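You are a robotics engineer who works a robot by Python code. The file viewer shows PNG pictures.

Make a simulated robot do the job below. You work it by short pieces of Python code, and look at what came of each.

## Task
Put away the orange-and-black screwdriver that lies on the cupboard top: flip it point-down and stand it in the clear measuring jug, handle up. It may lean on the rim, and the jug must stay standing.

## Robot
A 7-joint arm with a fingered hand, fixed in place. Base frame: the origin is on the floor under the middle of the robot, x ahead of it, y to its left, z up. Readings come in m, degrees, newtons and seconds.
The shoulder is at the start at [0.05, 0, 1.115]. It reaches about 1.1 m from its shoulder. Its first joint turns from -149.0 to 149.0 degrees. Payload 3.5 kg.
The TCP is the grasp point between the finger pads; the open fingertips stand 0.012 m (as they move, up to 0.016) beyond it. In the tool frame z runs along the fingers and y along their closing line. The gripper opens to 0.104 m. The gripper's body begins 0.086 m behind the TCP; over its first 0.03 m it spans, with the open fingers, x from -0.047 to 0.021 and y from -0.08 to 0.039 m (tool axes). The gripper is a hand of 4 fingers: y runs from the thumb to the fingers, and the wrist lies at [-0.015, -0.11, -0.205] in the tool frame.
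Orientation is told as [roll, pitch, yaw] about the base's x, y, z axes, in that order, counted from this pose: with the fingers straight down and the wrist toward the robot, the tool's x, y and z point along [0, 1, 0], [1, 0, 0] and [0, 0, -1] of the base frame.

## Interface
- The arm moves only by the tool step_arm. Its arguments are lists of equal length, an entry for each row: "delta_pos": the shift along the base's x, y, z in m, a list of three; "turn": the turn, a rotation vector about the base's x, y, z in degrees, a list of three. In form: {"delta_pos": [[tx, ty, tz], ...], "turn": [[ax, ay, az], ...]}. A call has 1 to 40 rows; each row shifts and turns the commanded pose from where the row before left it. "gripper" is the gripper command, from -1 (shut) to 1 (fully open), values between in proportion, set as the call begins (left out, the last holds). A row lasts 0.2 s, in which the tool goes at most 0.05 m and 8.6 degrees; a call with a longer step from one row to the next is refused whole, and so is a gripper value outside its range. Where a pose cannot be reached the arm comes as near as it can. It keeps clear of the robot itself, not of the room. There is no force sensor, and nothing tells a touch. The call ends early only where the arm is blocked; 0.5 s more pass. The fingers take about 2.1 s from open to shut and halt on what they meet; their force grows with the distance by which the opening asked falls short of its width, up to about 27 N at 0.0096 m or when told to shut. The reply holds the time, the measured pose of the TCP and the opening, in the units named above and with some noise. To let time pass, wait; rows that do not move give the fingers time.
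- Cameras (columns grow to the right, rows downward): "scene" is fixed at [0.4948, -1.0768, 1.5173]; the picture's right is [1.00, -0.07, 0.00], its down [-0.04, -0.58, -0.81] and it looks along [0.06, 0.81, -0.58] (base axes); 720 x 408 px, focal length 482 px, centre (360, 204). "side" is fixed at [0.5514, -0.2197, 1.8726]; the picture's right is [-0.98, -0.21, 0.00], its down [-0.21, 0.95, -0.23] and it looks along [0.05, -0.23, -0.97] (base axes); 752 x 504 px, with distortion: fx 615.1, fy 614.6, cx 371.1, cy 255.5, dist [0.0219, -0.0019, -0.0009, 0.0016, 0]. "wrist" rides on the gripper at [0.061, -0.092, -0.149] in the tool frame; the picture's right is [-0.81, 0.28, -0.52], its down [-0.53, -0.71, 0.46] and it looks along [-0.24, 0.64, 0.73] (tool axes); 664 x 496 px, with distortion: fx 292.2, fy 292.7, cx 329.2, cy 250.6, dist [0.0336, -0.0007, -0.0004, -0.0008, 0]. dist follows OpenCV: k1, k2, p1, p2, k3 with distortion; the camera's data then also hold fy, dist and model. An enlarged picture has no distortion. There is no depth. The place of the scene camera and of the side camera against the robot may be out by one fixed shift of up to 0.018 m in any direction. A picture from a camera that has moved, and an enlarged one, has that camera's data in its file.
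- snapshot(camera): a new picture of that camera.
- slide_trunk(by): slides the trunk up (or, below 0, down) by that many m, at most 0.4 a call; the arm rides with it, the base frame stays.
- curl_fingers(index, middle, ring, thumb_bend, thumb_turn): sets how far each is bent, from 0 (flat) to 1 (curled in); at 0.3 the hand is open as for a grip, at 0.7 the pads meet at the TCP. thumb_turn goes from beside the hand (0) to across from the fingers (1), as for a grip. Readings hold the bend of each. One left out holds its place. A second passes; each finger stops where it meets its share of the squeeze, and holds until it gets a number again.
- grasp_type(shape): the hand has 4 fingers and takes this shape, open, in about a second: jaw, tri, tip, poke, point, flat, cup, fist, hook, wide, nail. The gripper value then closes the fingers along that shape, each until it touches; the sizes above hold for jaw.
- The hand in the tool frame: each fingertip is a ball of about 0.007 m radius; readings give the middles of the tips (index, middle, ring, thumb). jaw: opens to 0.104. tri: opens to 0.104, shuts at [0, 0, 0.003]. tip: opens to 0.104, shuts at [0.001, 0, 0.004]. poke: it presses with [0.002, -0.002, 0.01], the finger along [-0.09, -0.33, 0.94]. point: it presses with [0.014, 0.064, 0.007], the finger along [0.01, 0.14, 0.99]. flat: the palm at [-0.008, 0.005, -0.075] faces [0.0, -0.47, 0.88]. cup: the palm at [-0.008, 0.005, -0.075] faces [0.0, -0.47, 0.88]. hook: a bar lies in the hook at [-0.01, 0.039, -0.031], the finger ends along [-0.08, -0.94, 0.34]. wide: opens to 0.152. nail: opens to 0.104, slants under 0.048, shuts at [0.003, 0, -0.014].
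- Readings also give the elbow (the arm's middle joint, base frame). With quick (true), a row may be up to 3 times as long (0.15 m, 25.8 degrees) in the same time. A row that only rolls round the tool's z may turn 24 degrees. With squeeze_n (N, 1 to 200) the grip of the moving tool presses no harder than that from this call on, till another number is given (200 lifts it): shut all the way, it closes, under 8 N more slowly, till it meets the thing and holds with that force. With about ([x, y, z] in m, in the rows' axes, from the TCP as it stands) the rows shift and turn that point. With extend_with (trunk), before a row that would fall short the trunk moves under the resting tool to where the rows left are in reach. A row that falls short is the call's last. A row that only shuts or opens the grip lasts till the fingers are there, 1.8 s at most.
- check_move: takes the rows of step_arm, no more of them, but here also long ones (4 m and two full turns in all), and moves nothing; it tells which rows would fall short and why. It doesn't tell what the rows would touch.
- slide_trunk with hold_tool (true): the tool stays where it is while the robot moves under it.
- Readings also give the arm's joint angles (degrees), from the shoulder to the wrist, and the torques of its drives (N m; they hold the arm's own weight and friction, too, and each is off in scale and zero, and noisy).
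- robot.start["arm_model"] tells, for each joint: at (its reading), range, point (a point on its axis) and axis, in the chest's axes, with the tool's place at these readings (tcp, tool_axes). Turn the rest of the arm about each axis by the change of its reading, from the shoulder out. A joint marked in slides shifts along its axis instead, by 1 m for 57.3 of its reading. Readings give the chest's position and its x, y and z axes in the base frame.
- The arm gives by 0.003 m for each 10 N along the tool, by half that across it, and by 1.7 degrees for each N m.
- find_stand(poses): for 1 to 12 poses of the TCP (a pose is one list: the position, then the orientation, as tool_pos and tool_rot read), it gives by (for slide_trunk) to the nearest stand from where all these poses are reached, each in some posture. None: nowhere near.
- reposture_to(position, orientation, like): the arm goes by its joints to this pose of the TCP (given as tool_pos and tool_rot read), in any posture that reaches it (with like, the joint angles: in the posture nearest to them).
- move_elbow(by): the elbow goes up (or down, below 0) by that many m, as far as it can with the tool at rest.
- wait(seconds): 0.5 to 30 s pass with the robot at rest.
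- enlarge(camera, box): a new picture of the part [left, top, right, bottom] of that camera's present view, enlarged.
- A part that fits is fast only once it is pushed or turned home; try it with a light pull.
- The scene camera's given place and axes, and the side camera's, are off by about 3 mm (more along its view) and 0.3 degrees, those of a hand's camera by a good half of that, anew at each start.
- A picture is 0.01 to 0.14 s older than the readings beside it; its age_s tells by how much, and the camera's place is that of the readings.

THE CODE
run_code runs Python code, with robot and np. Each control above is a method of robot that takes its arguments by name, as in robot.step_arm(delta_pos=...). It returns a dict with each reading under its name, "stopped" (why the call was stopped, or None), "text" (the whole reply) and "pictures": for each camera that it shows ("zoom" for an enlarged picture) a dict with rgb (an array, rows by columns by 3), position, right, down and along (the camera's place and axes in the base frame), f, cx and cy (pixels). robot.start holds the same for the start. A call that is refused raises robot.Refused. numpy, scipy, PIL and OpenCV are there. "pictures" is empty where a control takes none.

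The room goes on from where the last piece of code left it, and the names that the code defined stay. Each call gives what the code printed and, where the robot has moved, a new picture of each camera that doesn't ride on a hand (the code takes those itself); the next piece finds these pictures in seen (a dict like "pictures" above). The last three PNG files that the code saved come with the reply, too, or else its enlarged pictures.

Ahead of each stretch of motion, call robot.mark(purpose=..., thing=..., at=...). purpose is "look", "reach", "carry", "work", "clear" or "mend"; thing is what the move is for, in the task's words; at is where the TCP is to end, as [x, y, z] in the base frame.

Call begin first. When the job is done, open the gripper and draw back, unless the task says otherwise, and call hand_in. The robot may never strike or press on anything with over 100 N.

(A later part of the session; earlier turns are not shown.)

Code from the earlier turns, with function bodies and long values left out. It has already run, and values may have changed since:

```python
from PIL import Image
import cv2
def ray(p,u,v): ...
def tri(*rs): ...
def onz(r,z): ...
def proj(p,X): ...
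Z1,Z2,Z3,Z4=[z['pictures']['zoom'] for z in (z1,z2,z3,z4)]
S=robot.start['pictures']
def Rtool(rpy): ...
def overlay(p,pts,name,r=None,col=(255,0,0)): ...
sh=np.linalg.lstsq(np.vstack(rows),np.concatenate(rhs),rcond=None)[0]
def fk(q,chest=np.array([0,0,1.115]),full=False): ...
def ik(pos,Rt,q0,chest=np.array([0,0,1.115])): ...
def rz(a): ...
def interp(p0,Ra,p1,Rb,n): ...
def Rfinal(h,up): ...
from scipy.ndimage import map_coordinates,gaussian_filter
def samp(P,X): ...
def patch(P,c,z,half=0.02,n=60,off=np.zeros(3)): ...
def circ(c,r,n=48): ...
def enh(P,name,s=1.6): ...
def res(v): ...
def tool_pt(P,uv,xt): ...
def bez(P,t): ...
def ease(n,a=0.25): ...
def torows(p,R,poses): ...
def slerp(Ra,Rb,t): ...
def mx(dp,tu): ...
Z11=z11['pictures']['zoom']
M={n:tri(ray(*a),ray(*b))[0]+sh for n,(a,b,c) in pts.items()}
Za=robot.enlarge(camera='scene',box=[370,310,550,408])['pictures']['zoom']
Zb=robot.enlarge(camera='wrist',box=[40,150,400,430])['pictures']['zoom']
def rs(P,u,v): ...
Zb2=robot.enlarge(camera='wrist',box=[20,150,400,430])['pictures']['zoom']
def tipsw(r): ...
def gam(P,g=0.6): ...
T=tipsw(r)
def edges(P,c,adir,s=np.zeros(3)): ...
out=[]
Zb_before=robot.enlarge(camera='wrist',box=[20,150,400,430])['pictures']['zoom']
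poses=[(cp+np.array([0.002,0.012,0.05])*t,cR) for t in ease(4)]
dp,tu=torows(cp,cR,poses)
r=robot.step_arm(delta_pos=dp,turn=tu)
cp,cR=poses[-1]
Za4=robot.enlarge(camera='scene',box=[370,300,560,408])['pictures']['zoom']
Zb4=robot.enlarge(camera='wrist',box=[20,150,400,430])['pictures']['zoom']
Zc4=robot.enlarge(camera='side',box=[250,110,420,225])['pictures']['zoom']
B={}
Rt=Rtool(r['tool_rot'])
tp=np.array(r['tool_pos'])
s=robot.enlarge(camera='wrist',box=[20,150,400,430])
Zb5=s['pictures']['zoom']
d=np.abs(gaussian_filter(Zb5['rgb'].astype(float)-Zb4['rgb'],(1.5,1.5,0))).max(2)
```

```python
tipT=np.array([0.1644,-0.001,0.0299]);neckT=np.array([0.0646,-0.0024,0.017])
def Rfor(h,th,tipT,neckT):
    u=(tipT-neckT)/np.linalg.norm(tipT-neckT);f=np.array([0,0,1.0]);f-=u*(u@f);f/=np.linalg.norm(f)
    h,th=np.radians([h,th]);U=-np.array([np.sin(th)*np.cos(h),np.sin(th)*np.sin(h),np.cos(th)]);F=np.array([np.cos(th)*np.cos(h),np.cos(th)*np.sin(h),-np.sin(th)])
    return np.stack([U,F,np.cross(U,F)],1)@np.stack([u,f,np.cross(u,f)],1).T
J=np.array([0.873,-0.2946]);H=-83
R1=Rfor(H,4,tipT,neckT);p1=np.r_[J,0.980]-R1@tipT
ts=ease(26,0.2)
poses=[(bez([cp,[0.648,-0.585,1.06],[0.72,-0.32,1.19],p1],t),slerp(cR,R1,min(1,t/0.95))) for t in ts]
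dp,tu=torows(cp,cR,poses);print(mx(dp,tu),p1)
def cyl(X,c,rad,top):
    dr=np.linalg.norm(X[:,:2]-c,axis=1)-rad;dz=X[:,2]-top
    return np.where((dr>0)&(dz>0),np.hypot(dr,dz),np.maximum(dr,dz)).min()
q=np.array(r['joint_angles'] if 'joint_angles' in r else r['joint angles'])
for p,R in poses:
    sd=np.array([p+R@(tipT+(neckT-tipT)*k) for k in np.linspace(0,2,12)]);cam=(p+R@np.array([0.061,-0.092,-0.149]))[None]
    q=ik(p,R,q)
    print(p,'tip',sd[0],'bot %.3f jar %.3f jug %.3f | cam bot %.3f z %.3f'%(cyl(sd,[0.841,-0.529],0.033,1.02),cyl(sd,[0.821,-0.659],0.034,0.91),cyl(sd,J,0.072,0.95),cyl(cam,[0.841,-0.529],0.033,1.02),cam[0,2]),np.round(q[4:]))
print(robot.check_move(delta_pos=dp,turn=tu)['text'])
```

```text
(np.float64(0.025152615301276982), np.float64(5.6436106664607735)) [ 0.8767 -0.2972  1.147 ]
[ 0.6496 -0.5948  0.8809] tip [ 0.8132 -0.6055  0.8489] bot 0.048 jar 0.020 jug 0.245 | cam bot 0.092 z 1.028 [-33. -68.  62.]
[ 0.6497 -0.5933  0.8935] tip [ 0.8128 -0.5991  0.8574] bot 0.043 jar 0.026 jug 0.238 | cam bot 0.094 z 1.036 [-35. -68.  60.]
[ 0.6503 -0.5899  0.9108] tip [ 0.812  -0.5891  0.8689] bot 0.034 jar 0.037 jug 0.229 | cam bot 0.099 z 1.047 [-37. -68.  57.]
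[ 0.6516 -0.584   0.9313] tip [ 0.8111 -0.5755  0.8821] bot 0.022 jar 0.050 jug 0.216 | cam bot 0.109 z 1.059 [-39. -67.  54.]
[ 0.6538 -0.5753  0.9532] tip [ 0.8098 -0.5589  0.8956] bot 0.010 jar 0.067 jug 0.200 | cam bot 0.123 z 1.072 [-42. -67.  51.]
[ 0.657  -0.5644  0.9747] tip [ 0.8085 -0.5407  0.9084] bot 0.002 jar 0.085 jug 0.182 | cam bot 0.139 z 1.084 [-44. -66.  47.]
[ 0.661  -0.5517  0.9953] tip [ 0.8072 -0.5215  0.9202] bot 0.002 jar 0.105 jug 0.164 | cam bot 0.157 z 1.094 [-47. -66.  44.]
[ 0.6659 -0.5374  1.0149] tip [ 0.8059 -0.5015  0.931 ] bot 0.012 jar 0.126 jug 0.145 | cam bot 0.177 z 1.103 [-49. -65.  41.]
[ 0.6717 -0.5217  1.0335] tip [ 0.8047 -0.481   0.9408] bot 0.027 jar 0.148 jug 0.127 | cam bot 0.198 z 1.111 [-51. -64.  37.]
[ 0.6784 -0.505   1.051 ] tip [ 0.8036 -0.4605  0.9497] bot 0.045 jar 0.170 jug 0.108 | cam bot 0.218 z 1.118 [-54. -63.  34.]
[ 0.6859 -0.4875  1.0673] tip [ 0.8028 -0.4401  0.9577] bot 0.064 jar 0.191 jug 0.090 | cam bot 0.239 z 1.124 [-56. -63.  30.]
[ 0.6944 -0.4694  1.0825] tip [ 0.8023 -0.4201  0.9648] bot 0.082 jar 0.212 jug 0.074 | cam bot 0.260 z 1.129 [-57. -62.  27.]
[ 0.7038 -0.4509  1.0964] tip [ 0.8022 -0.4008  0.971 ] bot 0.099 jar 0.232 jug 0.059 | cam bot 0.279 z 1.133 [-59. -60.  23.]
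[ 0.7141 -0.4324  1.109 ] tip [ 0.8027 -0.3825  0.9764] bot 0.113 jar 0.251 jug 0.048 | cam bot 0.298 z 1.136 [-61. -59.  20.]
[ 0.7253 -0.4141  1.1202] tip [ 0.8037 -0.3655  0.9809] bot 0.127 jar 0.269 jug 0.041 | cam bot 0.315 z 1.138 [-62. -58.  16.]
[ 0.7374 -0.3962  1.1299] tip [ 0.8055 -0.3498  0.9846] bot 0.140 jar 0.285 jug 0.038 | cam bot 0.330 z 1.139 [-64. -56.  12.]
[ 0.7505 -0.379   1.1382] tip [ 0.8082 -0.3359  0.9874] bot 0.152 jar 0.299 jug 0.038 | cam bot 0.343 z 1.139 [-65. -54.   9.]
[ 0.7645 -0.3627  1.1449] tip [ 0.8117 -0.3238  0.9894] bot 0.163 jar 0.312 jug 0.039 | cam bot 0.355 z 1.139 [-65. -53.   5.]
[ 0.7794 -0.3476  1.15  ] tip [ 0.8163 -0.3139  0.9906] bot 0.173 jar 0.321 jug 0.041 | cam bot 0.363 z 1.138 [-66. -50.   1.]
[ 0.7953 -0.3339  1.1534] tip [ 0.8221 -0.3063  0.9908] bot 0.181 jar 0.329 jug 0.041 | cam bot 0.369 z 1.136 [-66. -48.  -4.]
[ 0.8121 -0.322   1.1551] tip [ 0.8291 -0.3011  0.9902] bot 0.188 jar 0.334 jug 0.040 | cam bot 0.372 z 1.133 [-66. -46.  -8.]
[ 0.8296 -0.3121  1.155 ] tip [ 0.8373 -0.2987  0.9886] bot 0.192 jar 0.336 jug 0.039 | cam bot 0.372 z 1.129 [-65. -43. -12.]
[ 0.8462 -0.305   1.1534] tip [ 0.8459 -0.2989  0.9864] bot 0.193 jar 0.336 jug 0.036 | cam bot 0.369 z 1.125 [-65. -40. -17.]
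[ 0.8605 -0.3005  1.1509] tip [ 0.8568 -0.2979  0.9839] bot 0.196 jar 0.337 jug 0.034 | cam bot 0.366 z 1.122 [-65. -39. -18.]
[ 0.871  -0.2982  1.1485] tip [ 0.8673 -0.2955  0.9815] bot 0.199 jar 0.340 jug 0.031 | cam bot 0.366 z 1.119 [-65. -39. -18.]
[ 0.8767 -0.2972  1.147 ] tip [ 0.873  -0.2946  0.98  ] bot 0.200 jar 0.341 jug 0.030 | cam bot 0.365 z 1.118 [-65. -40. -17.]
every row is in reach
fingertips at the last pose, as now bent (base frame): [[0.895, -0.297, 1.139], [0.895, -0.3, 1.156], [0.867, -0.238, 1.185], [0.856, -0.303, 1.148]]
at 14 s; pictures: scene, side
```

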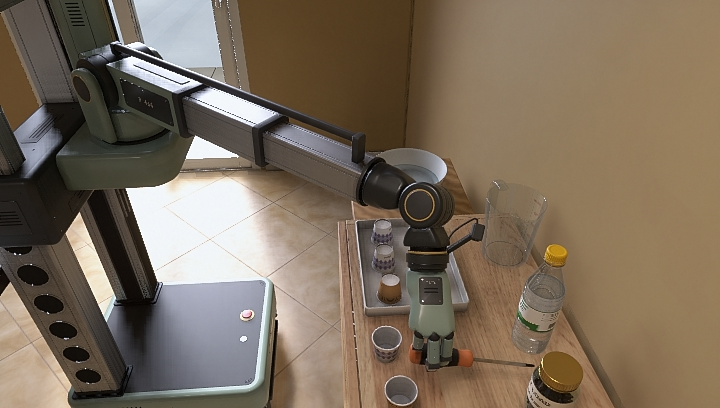

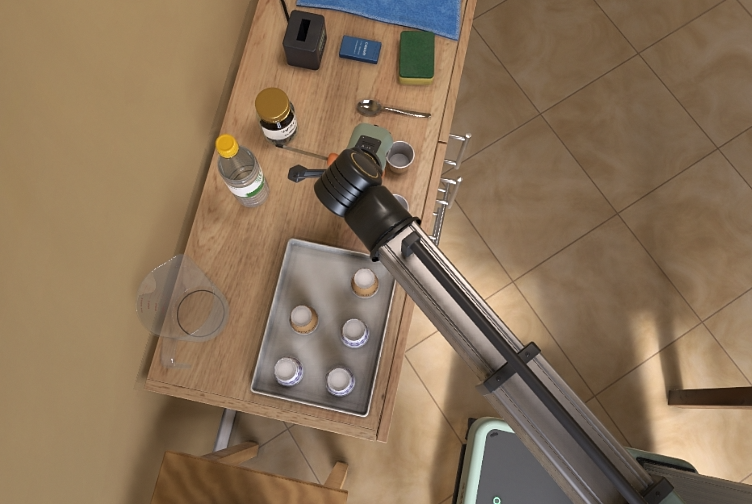

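```python
ts=ease(23,0.2)
poses=[(bez([cp,[0.575,-0.59,1.05],[0.65,-0.32,1.19],p1],t),slerp(cR,R1,min(1,t/0.95))) for t in ts]
dp,tu=torows(cp,cR,poses);print(mx(dp,tu))
C=[]
for p,R in poses:
    sd=np.array([p+R@(tipT+(neckT-tipT)*k) for k in np.linspace(0,2.05,12)])
    C.append([cyl(sd,[0.841,-0.529],0.033,1.02),cyl(sd,[0.821,-0.659],0.034,0.91),cyl(sd,J,0.072,0.95),cyl(sd,[0.582,-0.538],0.026,0.848)-0.017,cyl(sd,[0.593,-0.639],0.026,0.848)-0.017])
C=np.array(C);print(C.min(0))
c=robot.check_move(delta_pos=dp,turn=tu)
if C[:,0].min()>0.028 and C.min()>0.012 and 'every row is in reach' in c['text']:
    r=robot.step_arm(delta_pos=dp,turn=tu);print(r['text']);cp,cR=poses[-1]
    Wa=robot.enlarge(camera='scene',box=[400,40,680,280])['pictures']['zoom']
    Wb=robot.snapshot(camera='wrist')['pictures']['wrist']
    Wc=robot.enlarge(camera='side',box=[40,220,270,400])['pictures']['zoom']
    for n,P in zip('abc',(Wa,Wb,Wc)):Image.fromarray(P['rgb']).save(n+'.png')
```

```text
(np.float64(0.029727184388830694), np.float64(6.377379895308377))
[0.0338 0.021  0.03   0.0261 0.0235]
time: 19.0
tool_pos: [0.8769, -0.296, 1.1482]
tool_rot: [-78.5, 0.8, 7.3]
finger_gap: 0.0204
shape: tri
bend: [0.62, 0.63, 1.0, 0.59, 1.0]
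fingertips: [[0.0084, 0.0168, 0.0041], [-0.0088, 0.0166, 0.0033], [-0.0253, -0.0044, -0.0665], [-0.0001, -0.0216, 0.0026]]
joint angles: [9.3, 97.3, 8.6, 9.1, -65.4, -39.7, -17.5]
joint torques: [1.92, 23.93, 6.03, 3.77, -0.75, 0.79, -0.03]
elbow: [0.6423, -0.0982, 1.1933]
joints allow a turn about the tool's z of: [130.0, -100.0]
trunk travel left (down, up): [-0.6, 0.11]
chest position: [0.0003, 0.0009, 1.1145]
chest axes: [[1.0, 0.0, 0.0], [0.0, 1.0, -0.0002], [0.0, 0.0002, 1.0]]
at 19 s; pictures: scene, side, a.png, b.png, c.png
```

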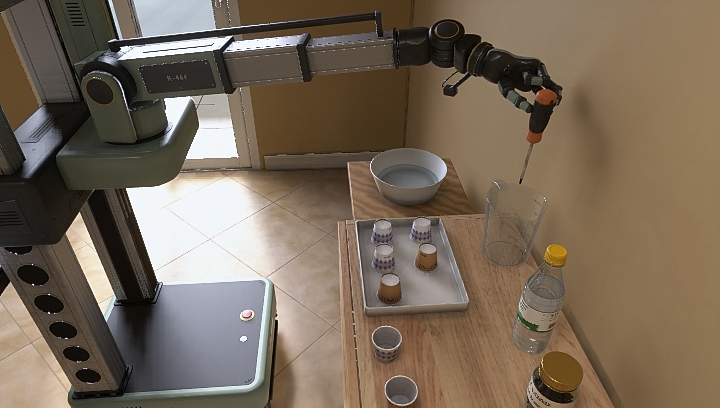

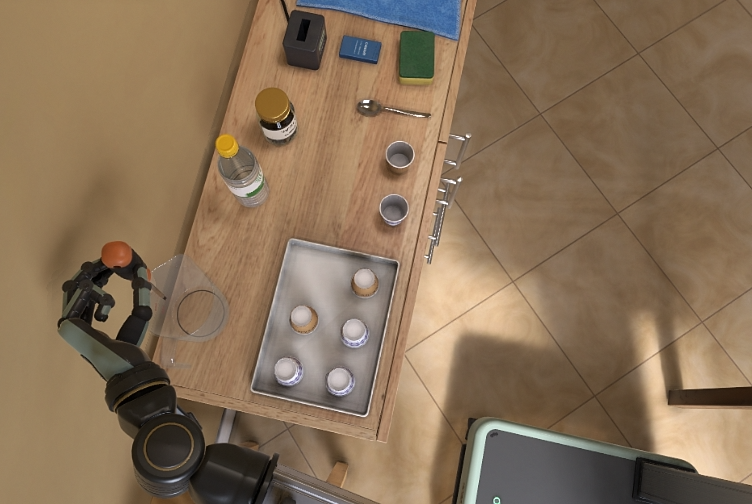

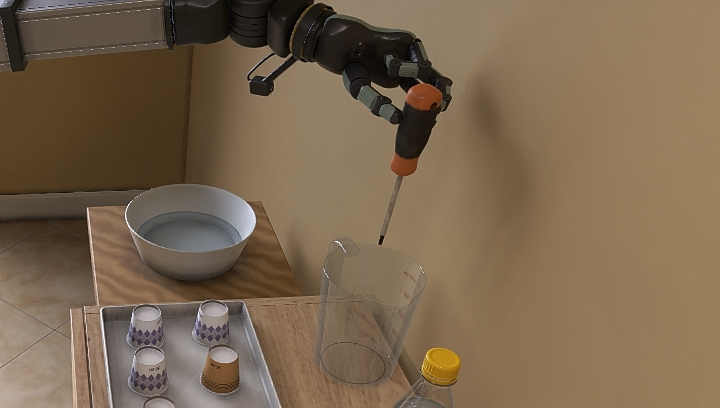

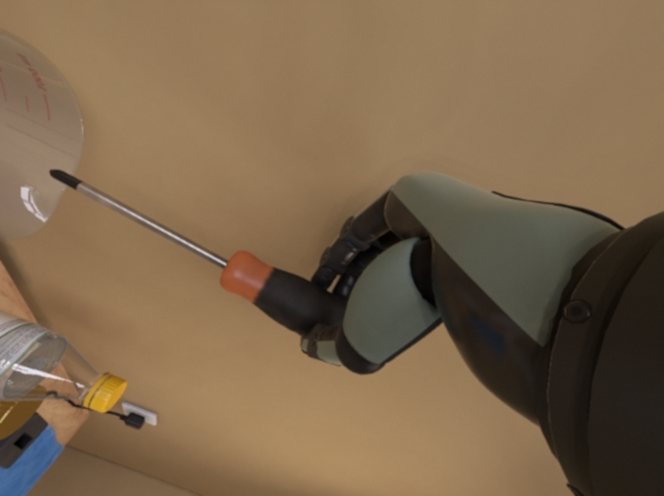

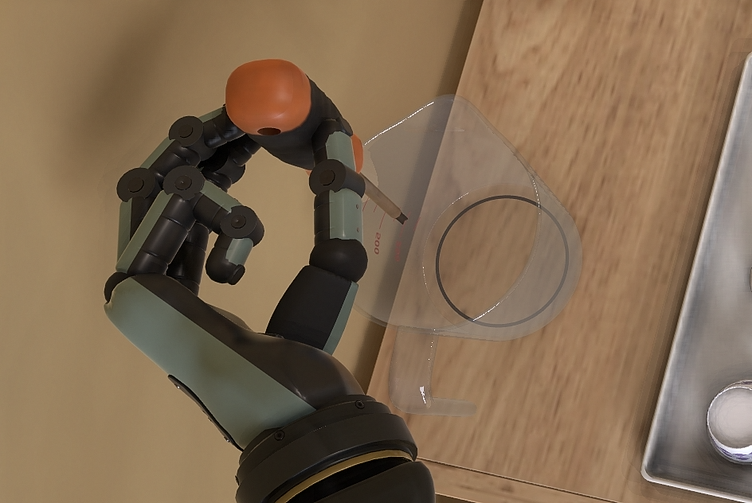

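```python
Wd=robot.enlarge(camera='scene',box=[460,80,600,275])['pictures']['zoom']
Rt=Rtool(r['tool_rot']);tp=np.array(r['tool_pos'])
B['tip']=tri(rs(Wc,406,222),ray(Wb,50,172),rs(Wa,380,245))
B['blk']=tri(rs(Wc,399,215),ray(Wb,78,184),rs(Wa,382,236))
B['neck']=tri(ray(Wb,228,266),rs(Wa,400,175))
for k,v in B.items():print(k,v,'tool',Rt.T@(v[0]-tp))
print('pred',tp+Rt@tipT,tp+Rt@neckT)
print('ring now',onz(rs(Wc,502,261),0.804))
rimc=np.array([0.8727,-0.2946,0.9482])
overlay(Wb,np.vstack([circ(rimc,0.059),tp+Rt@tipT,tp+Rt@neckT]),'a.png',col=(0,255,0))
overlay(Wd,np.vstack([circ(rimc,0.059),tp+Rt@tipT,tp+Rt@neckT])-sh,'b.png',col=(0,255,0))
print('wall/floor',onz(rs(seen['scene'],405,172),0.0),onz(rs(seen['scene'],612,400),0.0))
```

```text
tip (array([ 0.8749, -0.2881,  0.9804]), [0.0016, 0.0014, 0.001]) tool [0.166  0.0013 0.0256]
blk (array([ 0.875 , -0.2891,  0.9937]), [0.0021, 0.0019, 0.0011]) tool [0.1528 0.0011 0.0239]
neck (array([ 0.8749, -0.2977,  1.0806]), [0.0015, 0.0015]) tool [ 0.066  -0.0013  0.0149]
pred [ 0.8732 -0.293   0.9812] [ 0.8741 -0.3002  1.0815]
ring now [ 0.8741 -0.2949  0.804 ]
wall/floor [0.9436 1.3437 0.    ] [ 1.4295 -0.1794  0.    ]
at 19 s; pictures: a.png, b.png
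```

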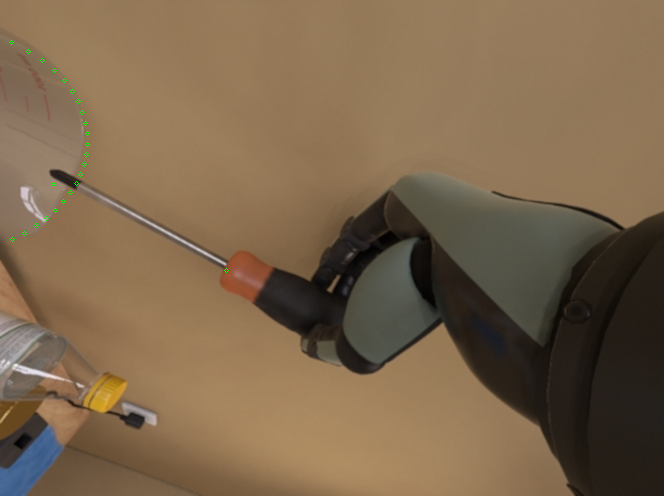

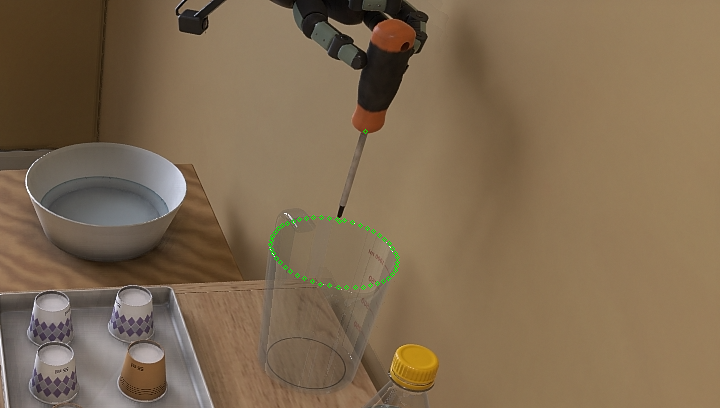

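```python
S0=S['side']
print('skirting',[onz(rs(S0,*uv),z) for uv,z in [((235,412),0),((227,448),0),((224,410),0.08),((215,448),0.08)]])
for n,uv,z in [('mid PIP outer',(118,187),1.17),('mid knuckle',(105,290),1.175),('idx PIP',(125,225),1.15)]:
    X=onz(rs(Wc,*uv),z);print(n,X,Rt.T@(X-tp))
tipT=np.array([0.1655,0.0005,0.0265]);neckT=np.array([0.0655,-0.0017,0.0155])
H=-85
R2=Rfor(H,14,tipT,neckT);tip2=np.array([0.871,-0.2965,0.8095]);p2=tip2-R2@tipT
print('TCP',p2)
hand={'idx tip':([0.0084,0.0168,0.004],0.008),'idx tip open':([0.0084,0.031,0.004],0.008),'idx DIP open':([0.009,0.042,-0.012],0.009),'idx PIP open':([0.01,0.046,-0.04],0.009),'idx MCP':([0.011,0.018,-0.075],0.011),'thumb':([0,-0.022,0.003],0.009),'thumb open':([0,-0.032,0.003],0.009),'thumb IP':([0,-0.036,-0.022],0.01),'thumb MCP':([0.003,-0.04,-0.06],0.014),'thenar':([0.004,-0.035,-0.09],0.02),'mid PIP open':([-0.01,0.054,-0.038],0.009),'cam':([0.061,-0.092,-0.149],0.02)}
for n,(x,rad) in hand.items():
    X=p2+R2@np.array(x);rr=np.linalg.norm(X[:2]-J);print(n,X,'r %.3f over rim %.4f clear %.4f xmax %.3f'%(rr,X[2]-rad-0.9485,np.hypot(rr-0.058,X[2]-0.9475)-rad-0.001,X[0]+rad))
u=R2@(neckT-tipT);u/=np.linalg.norm(u);print('axis at rim',tip2+u*(0.948-tip2[2])/u[2]-np.r_[J,0])
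```

```text
skirting [array([ 0.9386, -0.1009,  0.    ]), array([0.9347, 0.0013, 0.    ]), array([ 0.9537, -0.1043,  0.08  ]), array([ 0.9507, -0.0008,  0.08  ])]
mid PIP outer [ 0.9253 -0.2614  1.17  ] [-0.0165  0.0521 -0.0321]
mid knuckle [ 0.914 -0.22   1.175] [-0.0128  0.0461 -0.0747]
idx PIP [ 0.9279 -0.2481  1.15  ] [ 0.0056  0.0566 -0.0407]
TCP [ 0.877  -0.3286  0.9739]
idx tip [ 0.8936 -0.3279  0.9643] r 0.039 over rim 0.0078 clear 0.0163 xmax 0.902
idx tip open [ 0.9077 -0.3265  0.964 ] r 0.047 over rim 0.0075 clear 0.0108 xmax 0.916
idx DIP open [ 0.9173 -0.3103  0.9688] r 0.047 over rim 0.0113 clear 0.0139 xmax 0.926
idx PIP open [ 0.919  -0.2834  0.9774] r 0.047 over rim 0.0199 clear 0.0218 xmax 0.928
idx MCP [ 0.8882 -0.253   0.9892] r 0.044 over rim 0.0297 clear 0.0319 xmax 0.899
thumb [ 0.8553 -0.3335  0.9733] r 0.043 over rim 0.0158 clear 0.0200 xmax 0.864
thumb open [ 0.8454 -0.3344  0.9735] r 0.048 over rim 0.0160 clear 0.0177 xmax 0.854
thumb IP [ 0.8393 -0.3114  0.9823] r 0.038 over rim 0.0238 clear 0.0293 xmax 0.849
thumb MCP [ 0.8321 -0.2753  0.9927] r 0.045 over rim 0.0302 clear 0.0320 xmax 0.846
thenar [ 0.8346 -0.2464  1.0021] r 0.062 over rim 0.0336 clear 0.0337 xmax 0.855
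mid PIP open [ 0.9281 -0.2914  0.9953] r 0.055 over rim 0.0378 clear 0.0379 xmax 0.937
cam [ 0.77   -0.1771  0.9702] r 0.156 over rim 0.0017 clear 0.0798 xmax 0.790
axis at rim [ 0.001  -0.0363  0.948 ]
at 19 s; pictures: none, as the robot has not moved
```

```python
H=-86
R2=Rfor(H,14,tipT,neckT);tip2=np.array([0.870,-0.2965,0.8095]);p2=tip2-R2@tipT
robot.mark(purpose='carry',thing='orange-and-black screwdriver',at=[float(x) for x in p2])
tip1=cp+cR@tipT
w_=np.array([0.6,1.2,1.6,1.7,1.7,1.5,1.2,0.85,0.5,0.25,0.12]);ts=np.cumsum(w_)/w_.sum()
poses=[]
for t in ts:
    R=slerp(cR,R2,t);poses.append((tip1+(tip2-tip1)*t-R@tipT,R))
dp,tu=torows(cp,cR,poses);print(mx(dp,tu),p2)
c=robot.check_move(delta_pos=dp,turn=tu);print(c['text'])
if 'every row is in reach' in c['text']:
    r=robot.step_arm(delta_pos=dp,turn=tu);print(r['text']);cp,cR=poses[-1]
    Wa=robot.enlarge(camera='scene',box=[440,140,620,280])['pictures']['zoom']
    Wb=robot.snapshot(camera='wrist')['pictures']['wrist']
    Wc=robot.enlarge(camera='side',box=[100,230,260,380])['pictures']['zoom']
    for n,P in zip('abc',(Wa,Wb,Wc)):Image.fromarray(P['rgb']).save(n+'.png')
```

```text
(np.float64(0.02668192136568064), np.float64(1.4201658960159067)) [ 0.8754 -0.3287  0.9739]
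every row is in reach
fingertips at the last pose, as now bent (base frame): [[0.893, -0.328, 0.965], [0.894, -0.333, 0.981], [0.869, -0.275, 1.021], [0.855, -0.333, 0.974]]
time: 21.6
tool_pos: [0.8762, -0.3285, 0.9758]
tool_rot: [-70.0, 1.0, 4.4]
finger_gap: 0.0199
shape: tri
bend: [0.61, 0.62, 1.0, 0.59, 1.0]
fingertips: [[0.0084, 0.0168, 0.0041], [-0.0088, 0.0166, 0.0033], [-0.0253, -0.0044, -0.0665], [-0.0001, -0.0216, 0.0026]]
joint angles: [12.0, 85.8, 8.9, 9.5, -67.8, -36.5, -4.1]
joint torques: [1.74, 24.41, -0.74, -1.16, -0.93, 0.72, 0.19]
elbow: [0.6564, -0.1305, 1.0672]
joints allow a turn about the tool's z of: [120.0, -100.0]
trunk travel left (down, up): [-0.6, 0.11]
chest position: [0.0003, 0.0008, 1.1145]
chest axes: [[1.0, 0.0, 0.0], [0.0, 1.0, -0.0001], [0.0, 0.0001, 1.0]]
at 22 s; pictures: scene, side, a.png, b.png, c.png
```

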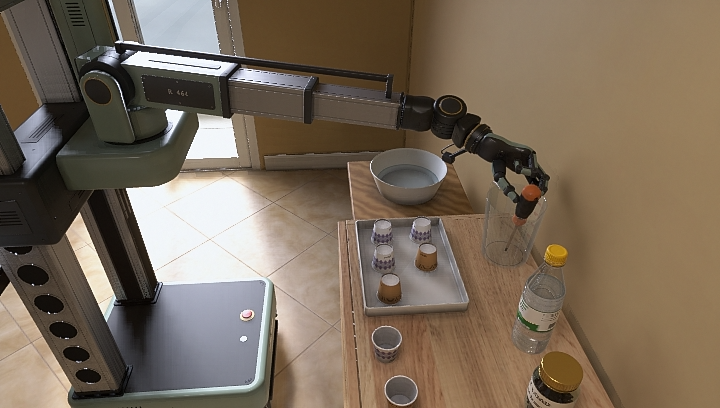

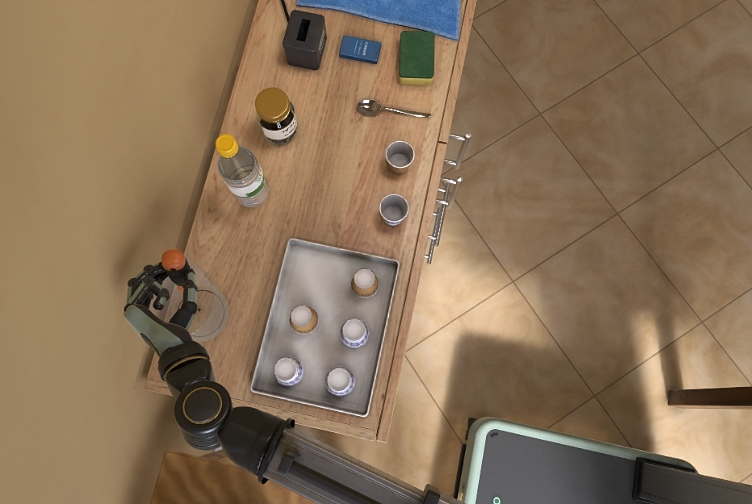

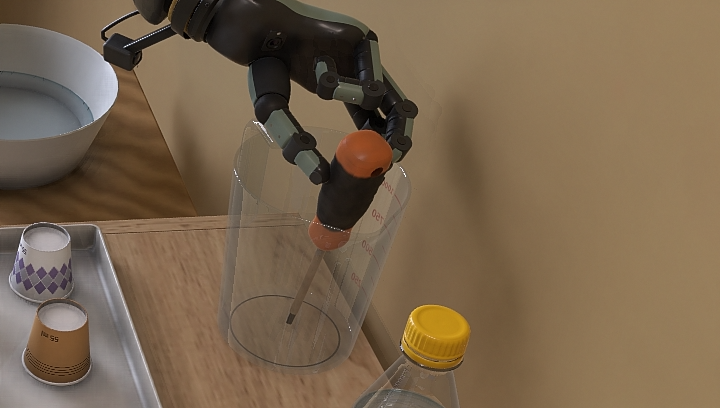

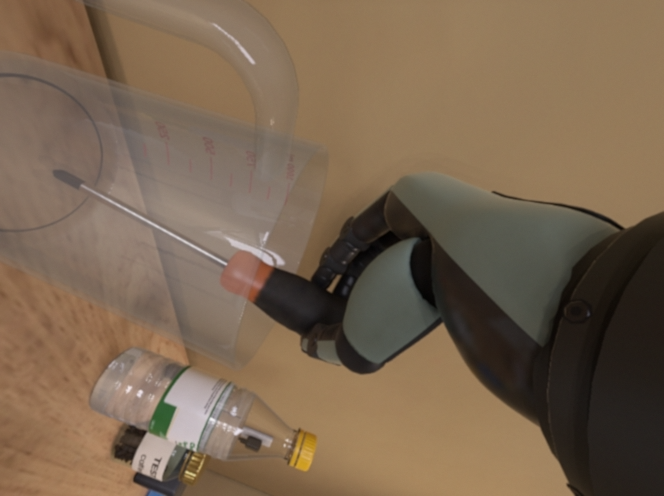

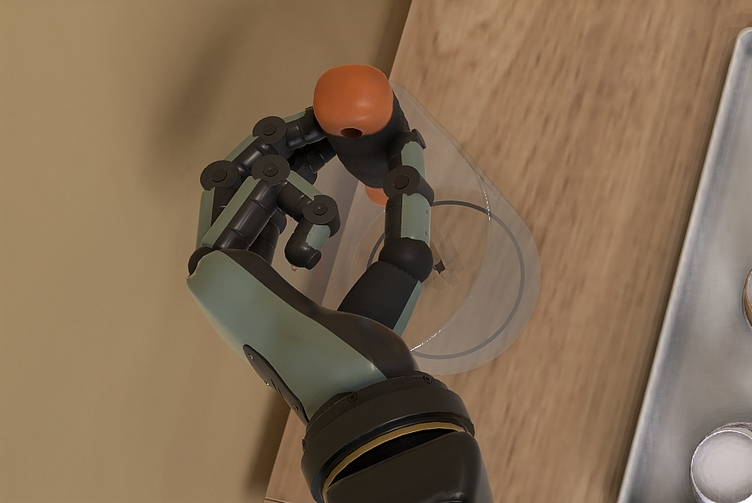

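```python
Rt=Rtool(r['tool_rot']);tp=np.array(r['tool_pos'])
X=tri(rs(Wc,443,271),ray(Wb,53,173),rs(Wa,288,323));print(X,Rt.T@(X[0]-tp),tri(rs(Wc,443,271),rs(Wa,288,323)))
print('ring',onz(rs(Wa,285,331),0.804))
a=robot.enlarge(camera='wrist',box=[0,110,130,230]);b=robot.enlarge(camera='scene',box=[470,215,550,275])
```

```text
(array([ 0.8733, -0.2963,  0.8125]), [0.002, 0.0017, 0.0012]) [0.1645 0.0024 0.0255] (array([ 0.8719, -0.298 ,  0.8149]), [0.0007, 0.0007])
ring [ 0.8719 -0.2948  0.804 ]
at 22 s; pictures: 070_zoom.png, 071_zoom.png
```

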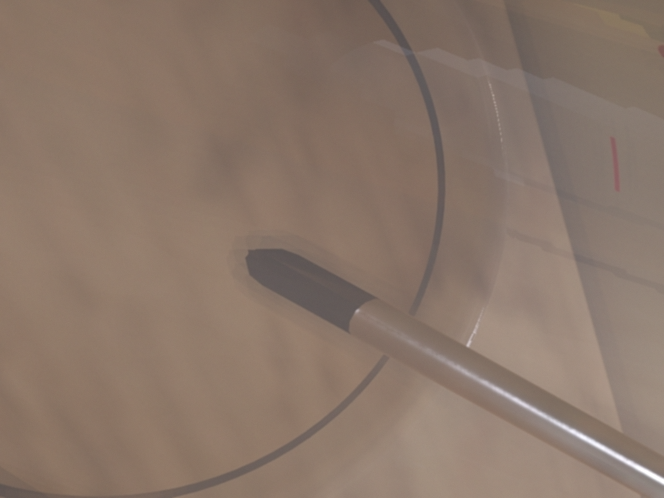

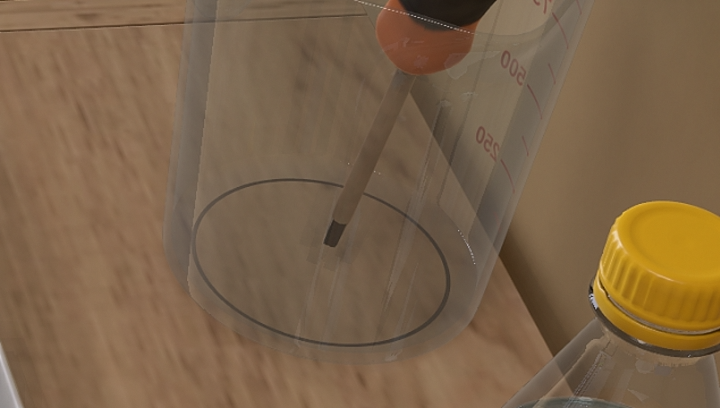

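```python
robot.mark(purpose='clear',thing='orange-and-black screwdriver',at=[0.78,-0.24,1.12])
r=robot.step_arm(delta_pos=[[0,0,0]],turn=[[0,0,0]],gripper=-0.1);print(r['text'])
Wa=robot.enlarge(camera='scene',box=[440,140,620,280])['pictures']['zoom']
Wb=robot.snapshot(camera='wrist')['pictures']['wrist']
Wc=robot.enlarge(camera='side',box=[100,220,260,380])['pictures']['zoom']
for n,P in zip('abc',(Wa,Wb,Wc)):Image.fromarray(P['rgb']).save(n+'.png')
```

```text
time: 22.9
tool_pos: [0.8762, -0.3284, 0.9762]
tool_rot: [-69.9, 0.9, 4.4]
finger_gap: 0.0456
shape: tri
bend: [0.52, 0.52, 0.96, 0.54, 1.0]
fingertips: [[0.0075, 0.0305, 0.0036], [-0.0098, 0.0294, 0.0044], [-0.025, -0.0077, -0.057], [0.0002, -0.0307, 0.003]]
joint angles: [12.0, 85.8, 8.9, 9.5, -67.7, -36.5, -4.1]
joint torques: [1.69, 23.55, -1.52, -1.15, -0.7, 0.54, 0.1]
elbow: [0.6564, -0.1305, 1.0672]
joints allow a turn about the tool's z of: [120.0, -100.0]
trunk travel left (down, up): [-0.6, 0.11]
chest position: [0.0002, 0.0009, 1.1145]
chest axes: [[1.0, 0.0, 0.0001], [0.0, 1.0, -0.0001], [-0.0001, 0.0001, 1.0]]
at 23 s; pictures: scene, side, a.png, b.png, c.png
```

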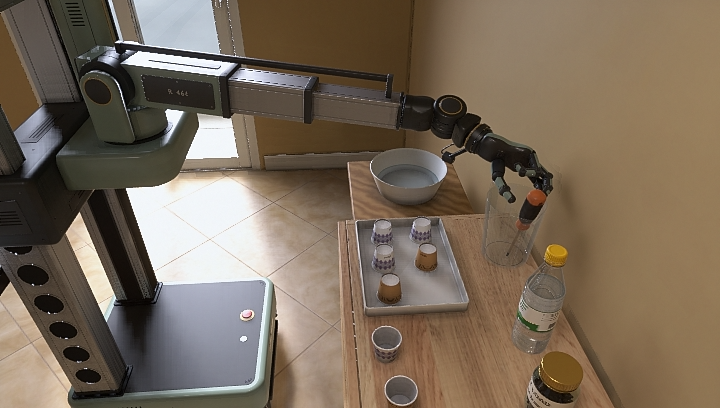

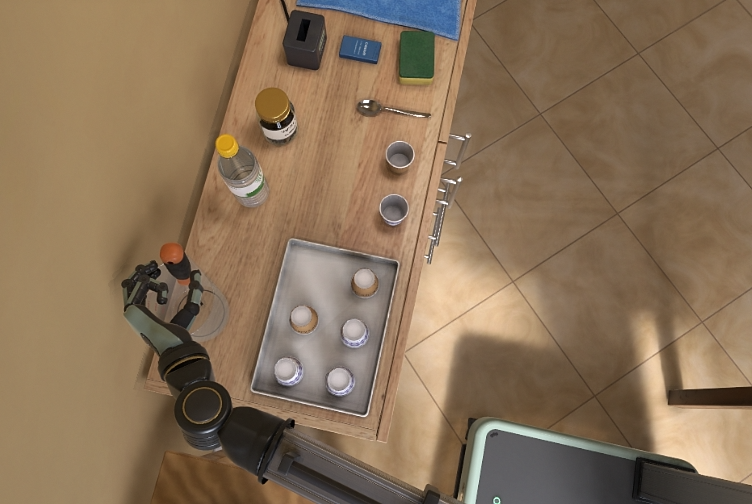

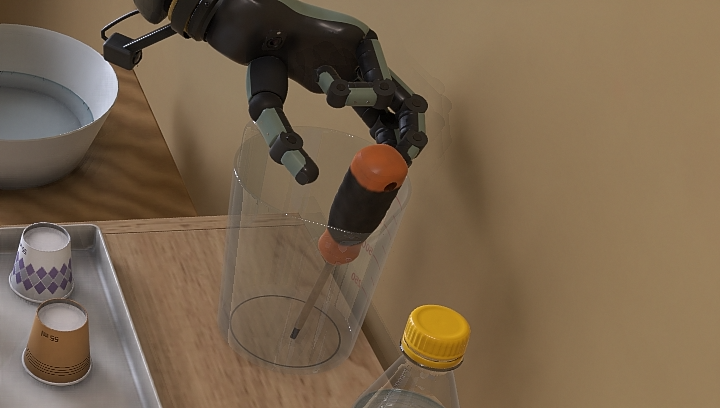

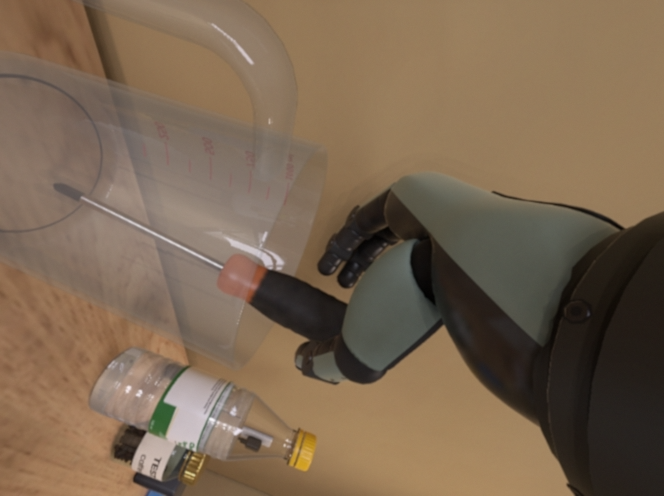

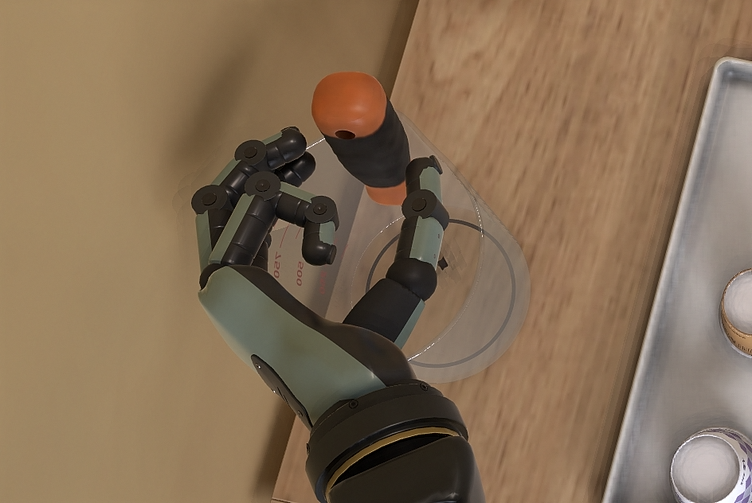

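```python
ts=ease(10,0.2)
poses=[(cp+bez([[0,0,0],[-0.012,0.05,0.045],[-0.07,0.08,0.10],[-0.13,0.08,0.14]],t),cR) for t in ts]
dp,tu=torows(cp,cR,poses);print(mx(dp,tu))
robot.mark(purpose='clear',thing='orange-and-black screwdriver',at=[float(x) for x in poses[-1][0]])
c=robot.check_move(delta_pos=dp,turn=tu);print(c['text'])
if 'every row is in reach' in c['text']:
    r=robot.step_arm(delta_pos=dp,turn=tu,gripper=1);print(r['text']);cp,cR=poses[-1]
    Wa=robot.enlarge(camera='scene',box=[440,160,620,280])['pictures']['zoom']
    Wc=robot.enlarge(camera='side',box=[115,230,265,380])['pictures']['zoom']
    We=robot.snapshot(camera='side')['pictures']['side']
    Image.fromarray(Wa['rgb']).save('a.png');Image.fromarray(Wc['rgb']).save('b.png')
    Image.fromarray(np.clip(np.abs(We['rgb'].astype(int)-S['side']['rgb'])*3,0,255).astype(np.uint8)).save('c.png')
```

```text
(np.float64(0.025157086470552776), np.float64(0.0))
every row is in reach
fingertips at the last pose, as now bent (base frame): [[0.776, -0.247, 1.105], [0.777, -0.253, 1.121], [0.737, -0.204, 1.158], [0.716, -0.253, 1.114]]
time: 25.6
tool_pos: [0.7456, -0.2465, 1.1159]
tool_rot: [-69.9, 0.9, 4.4]
finger_gap: 0.0986
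shape: tri
bend: [0.3, 0.3, 0.95, 0.34, 0.97]
fingertips: [[0.0088, 0.0588, 0.0027], [-0.0093, 0.059, 0.0035], [-0.0249, -0.0075, -0.0554], [-0.0001, -0.0603, 0.0009]]
joint angles: [6.9, 98.6, 5.0, 5.5, -57.7, -47.0, -17.7]
joint torques: [0.83, 18.74, 7.14, 5.52, -0.83, 0.69, 0.16]
elbow: [0.5245, -0.0507, 1.1854]
joints allow a turn about the tool's z of: [150.0, -130.0]
trunk travel left (down, up): [-0.6, 0.11]
chest position: [-0.0001, 0.0002, 1.1139]
chest axes: [[1.0, 0.0, 0.0003], [0.0, 1.0, -0.0003], [-0.0003, 0.0003, 1.0]]
at 26 s; pictures: scene, side, a.png, b.png, c.png
```

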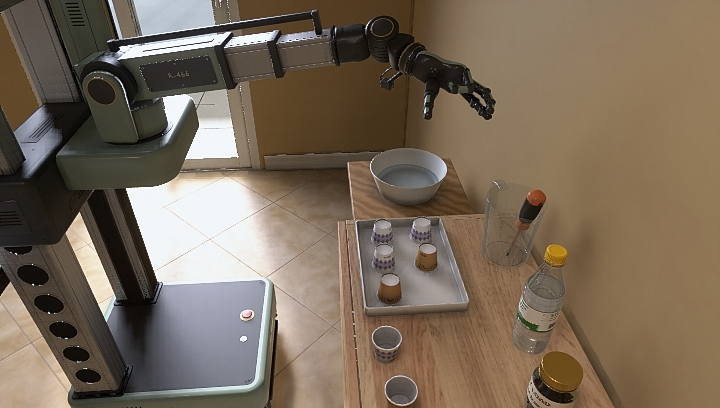

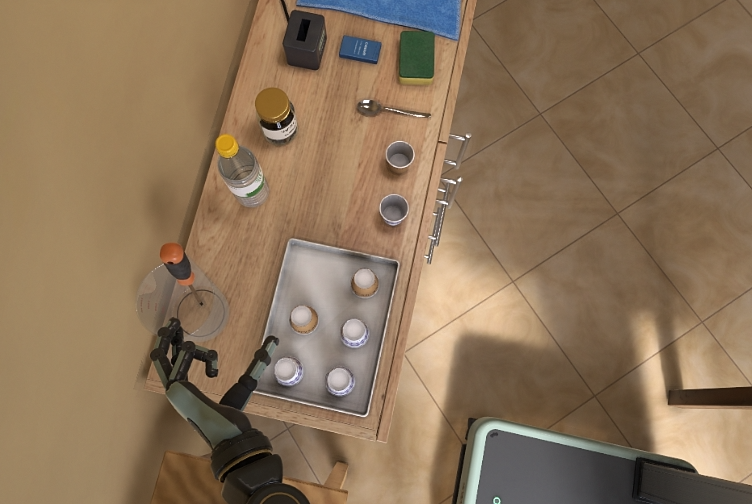

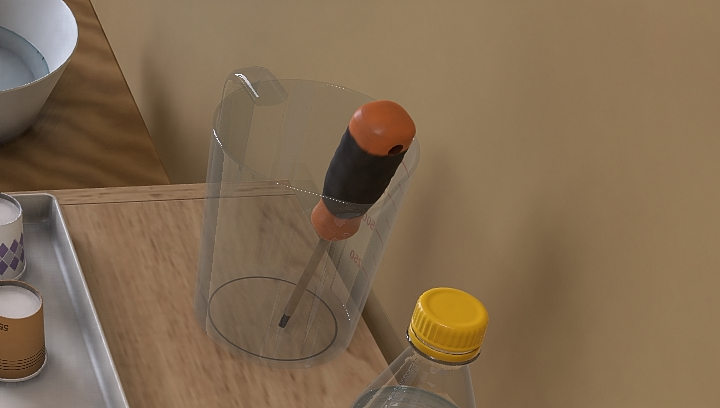

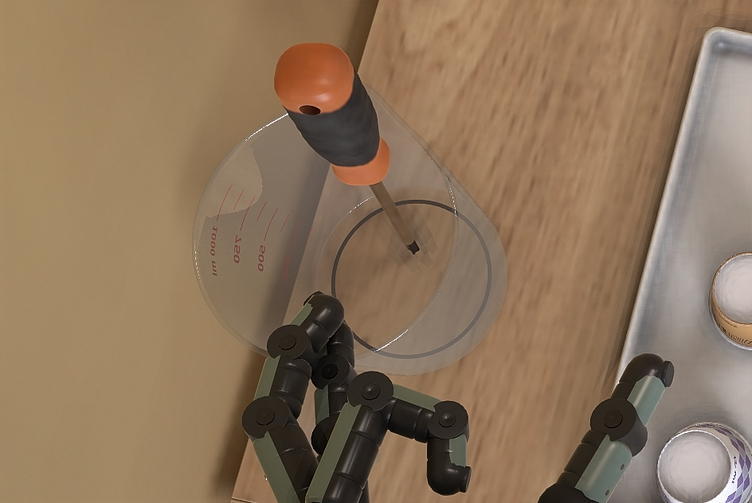

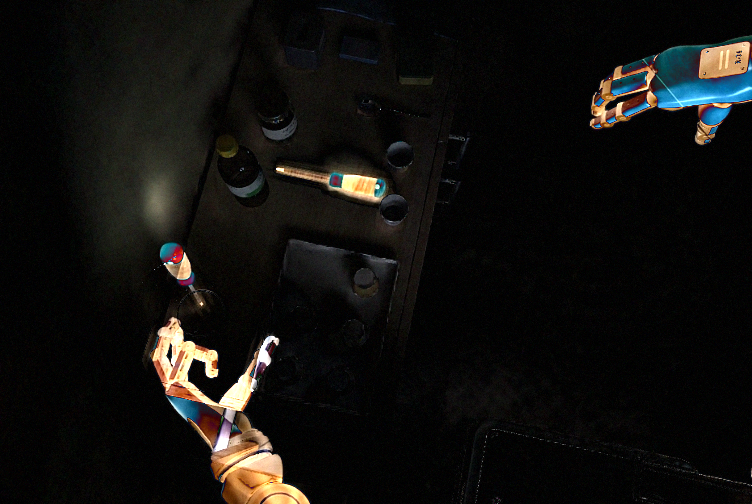

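```python
t_=tri(rs(Wc,417,252),rs(Wa,281,327))[0];b_=tri(rs(Wc,310,72),rs(Wa,384,117))[0]
v=b_-t_;print(t_,b_,np.linalg.norm(v),np.degrees(np.arccos(v[2]/np.linalg.norm(v))))
print('jug base',tri(rs(Wc,411,279),rs(Wa,272,318))[0],'was',M['ring'])
```

```text
[ 0.8728 -0.3088  0.809 ] [ 0.8799 -0.3557  1.0029] 0.19966022392501678 13.755513036718341
jug base [ 0.8727 -0.2949  0.8045] was [ 0.8731 -0.2946  0.8041]
at 26 s; pictures: none, as the robot has not moved
```

Request:
hand_in()

```text
Handed in.
```

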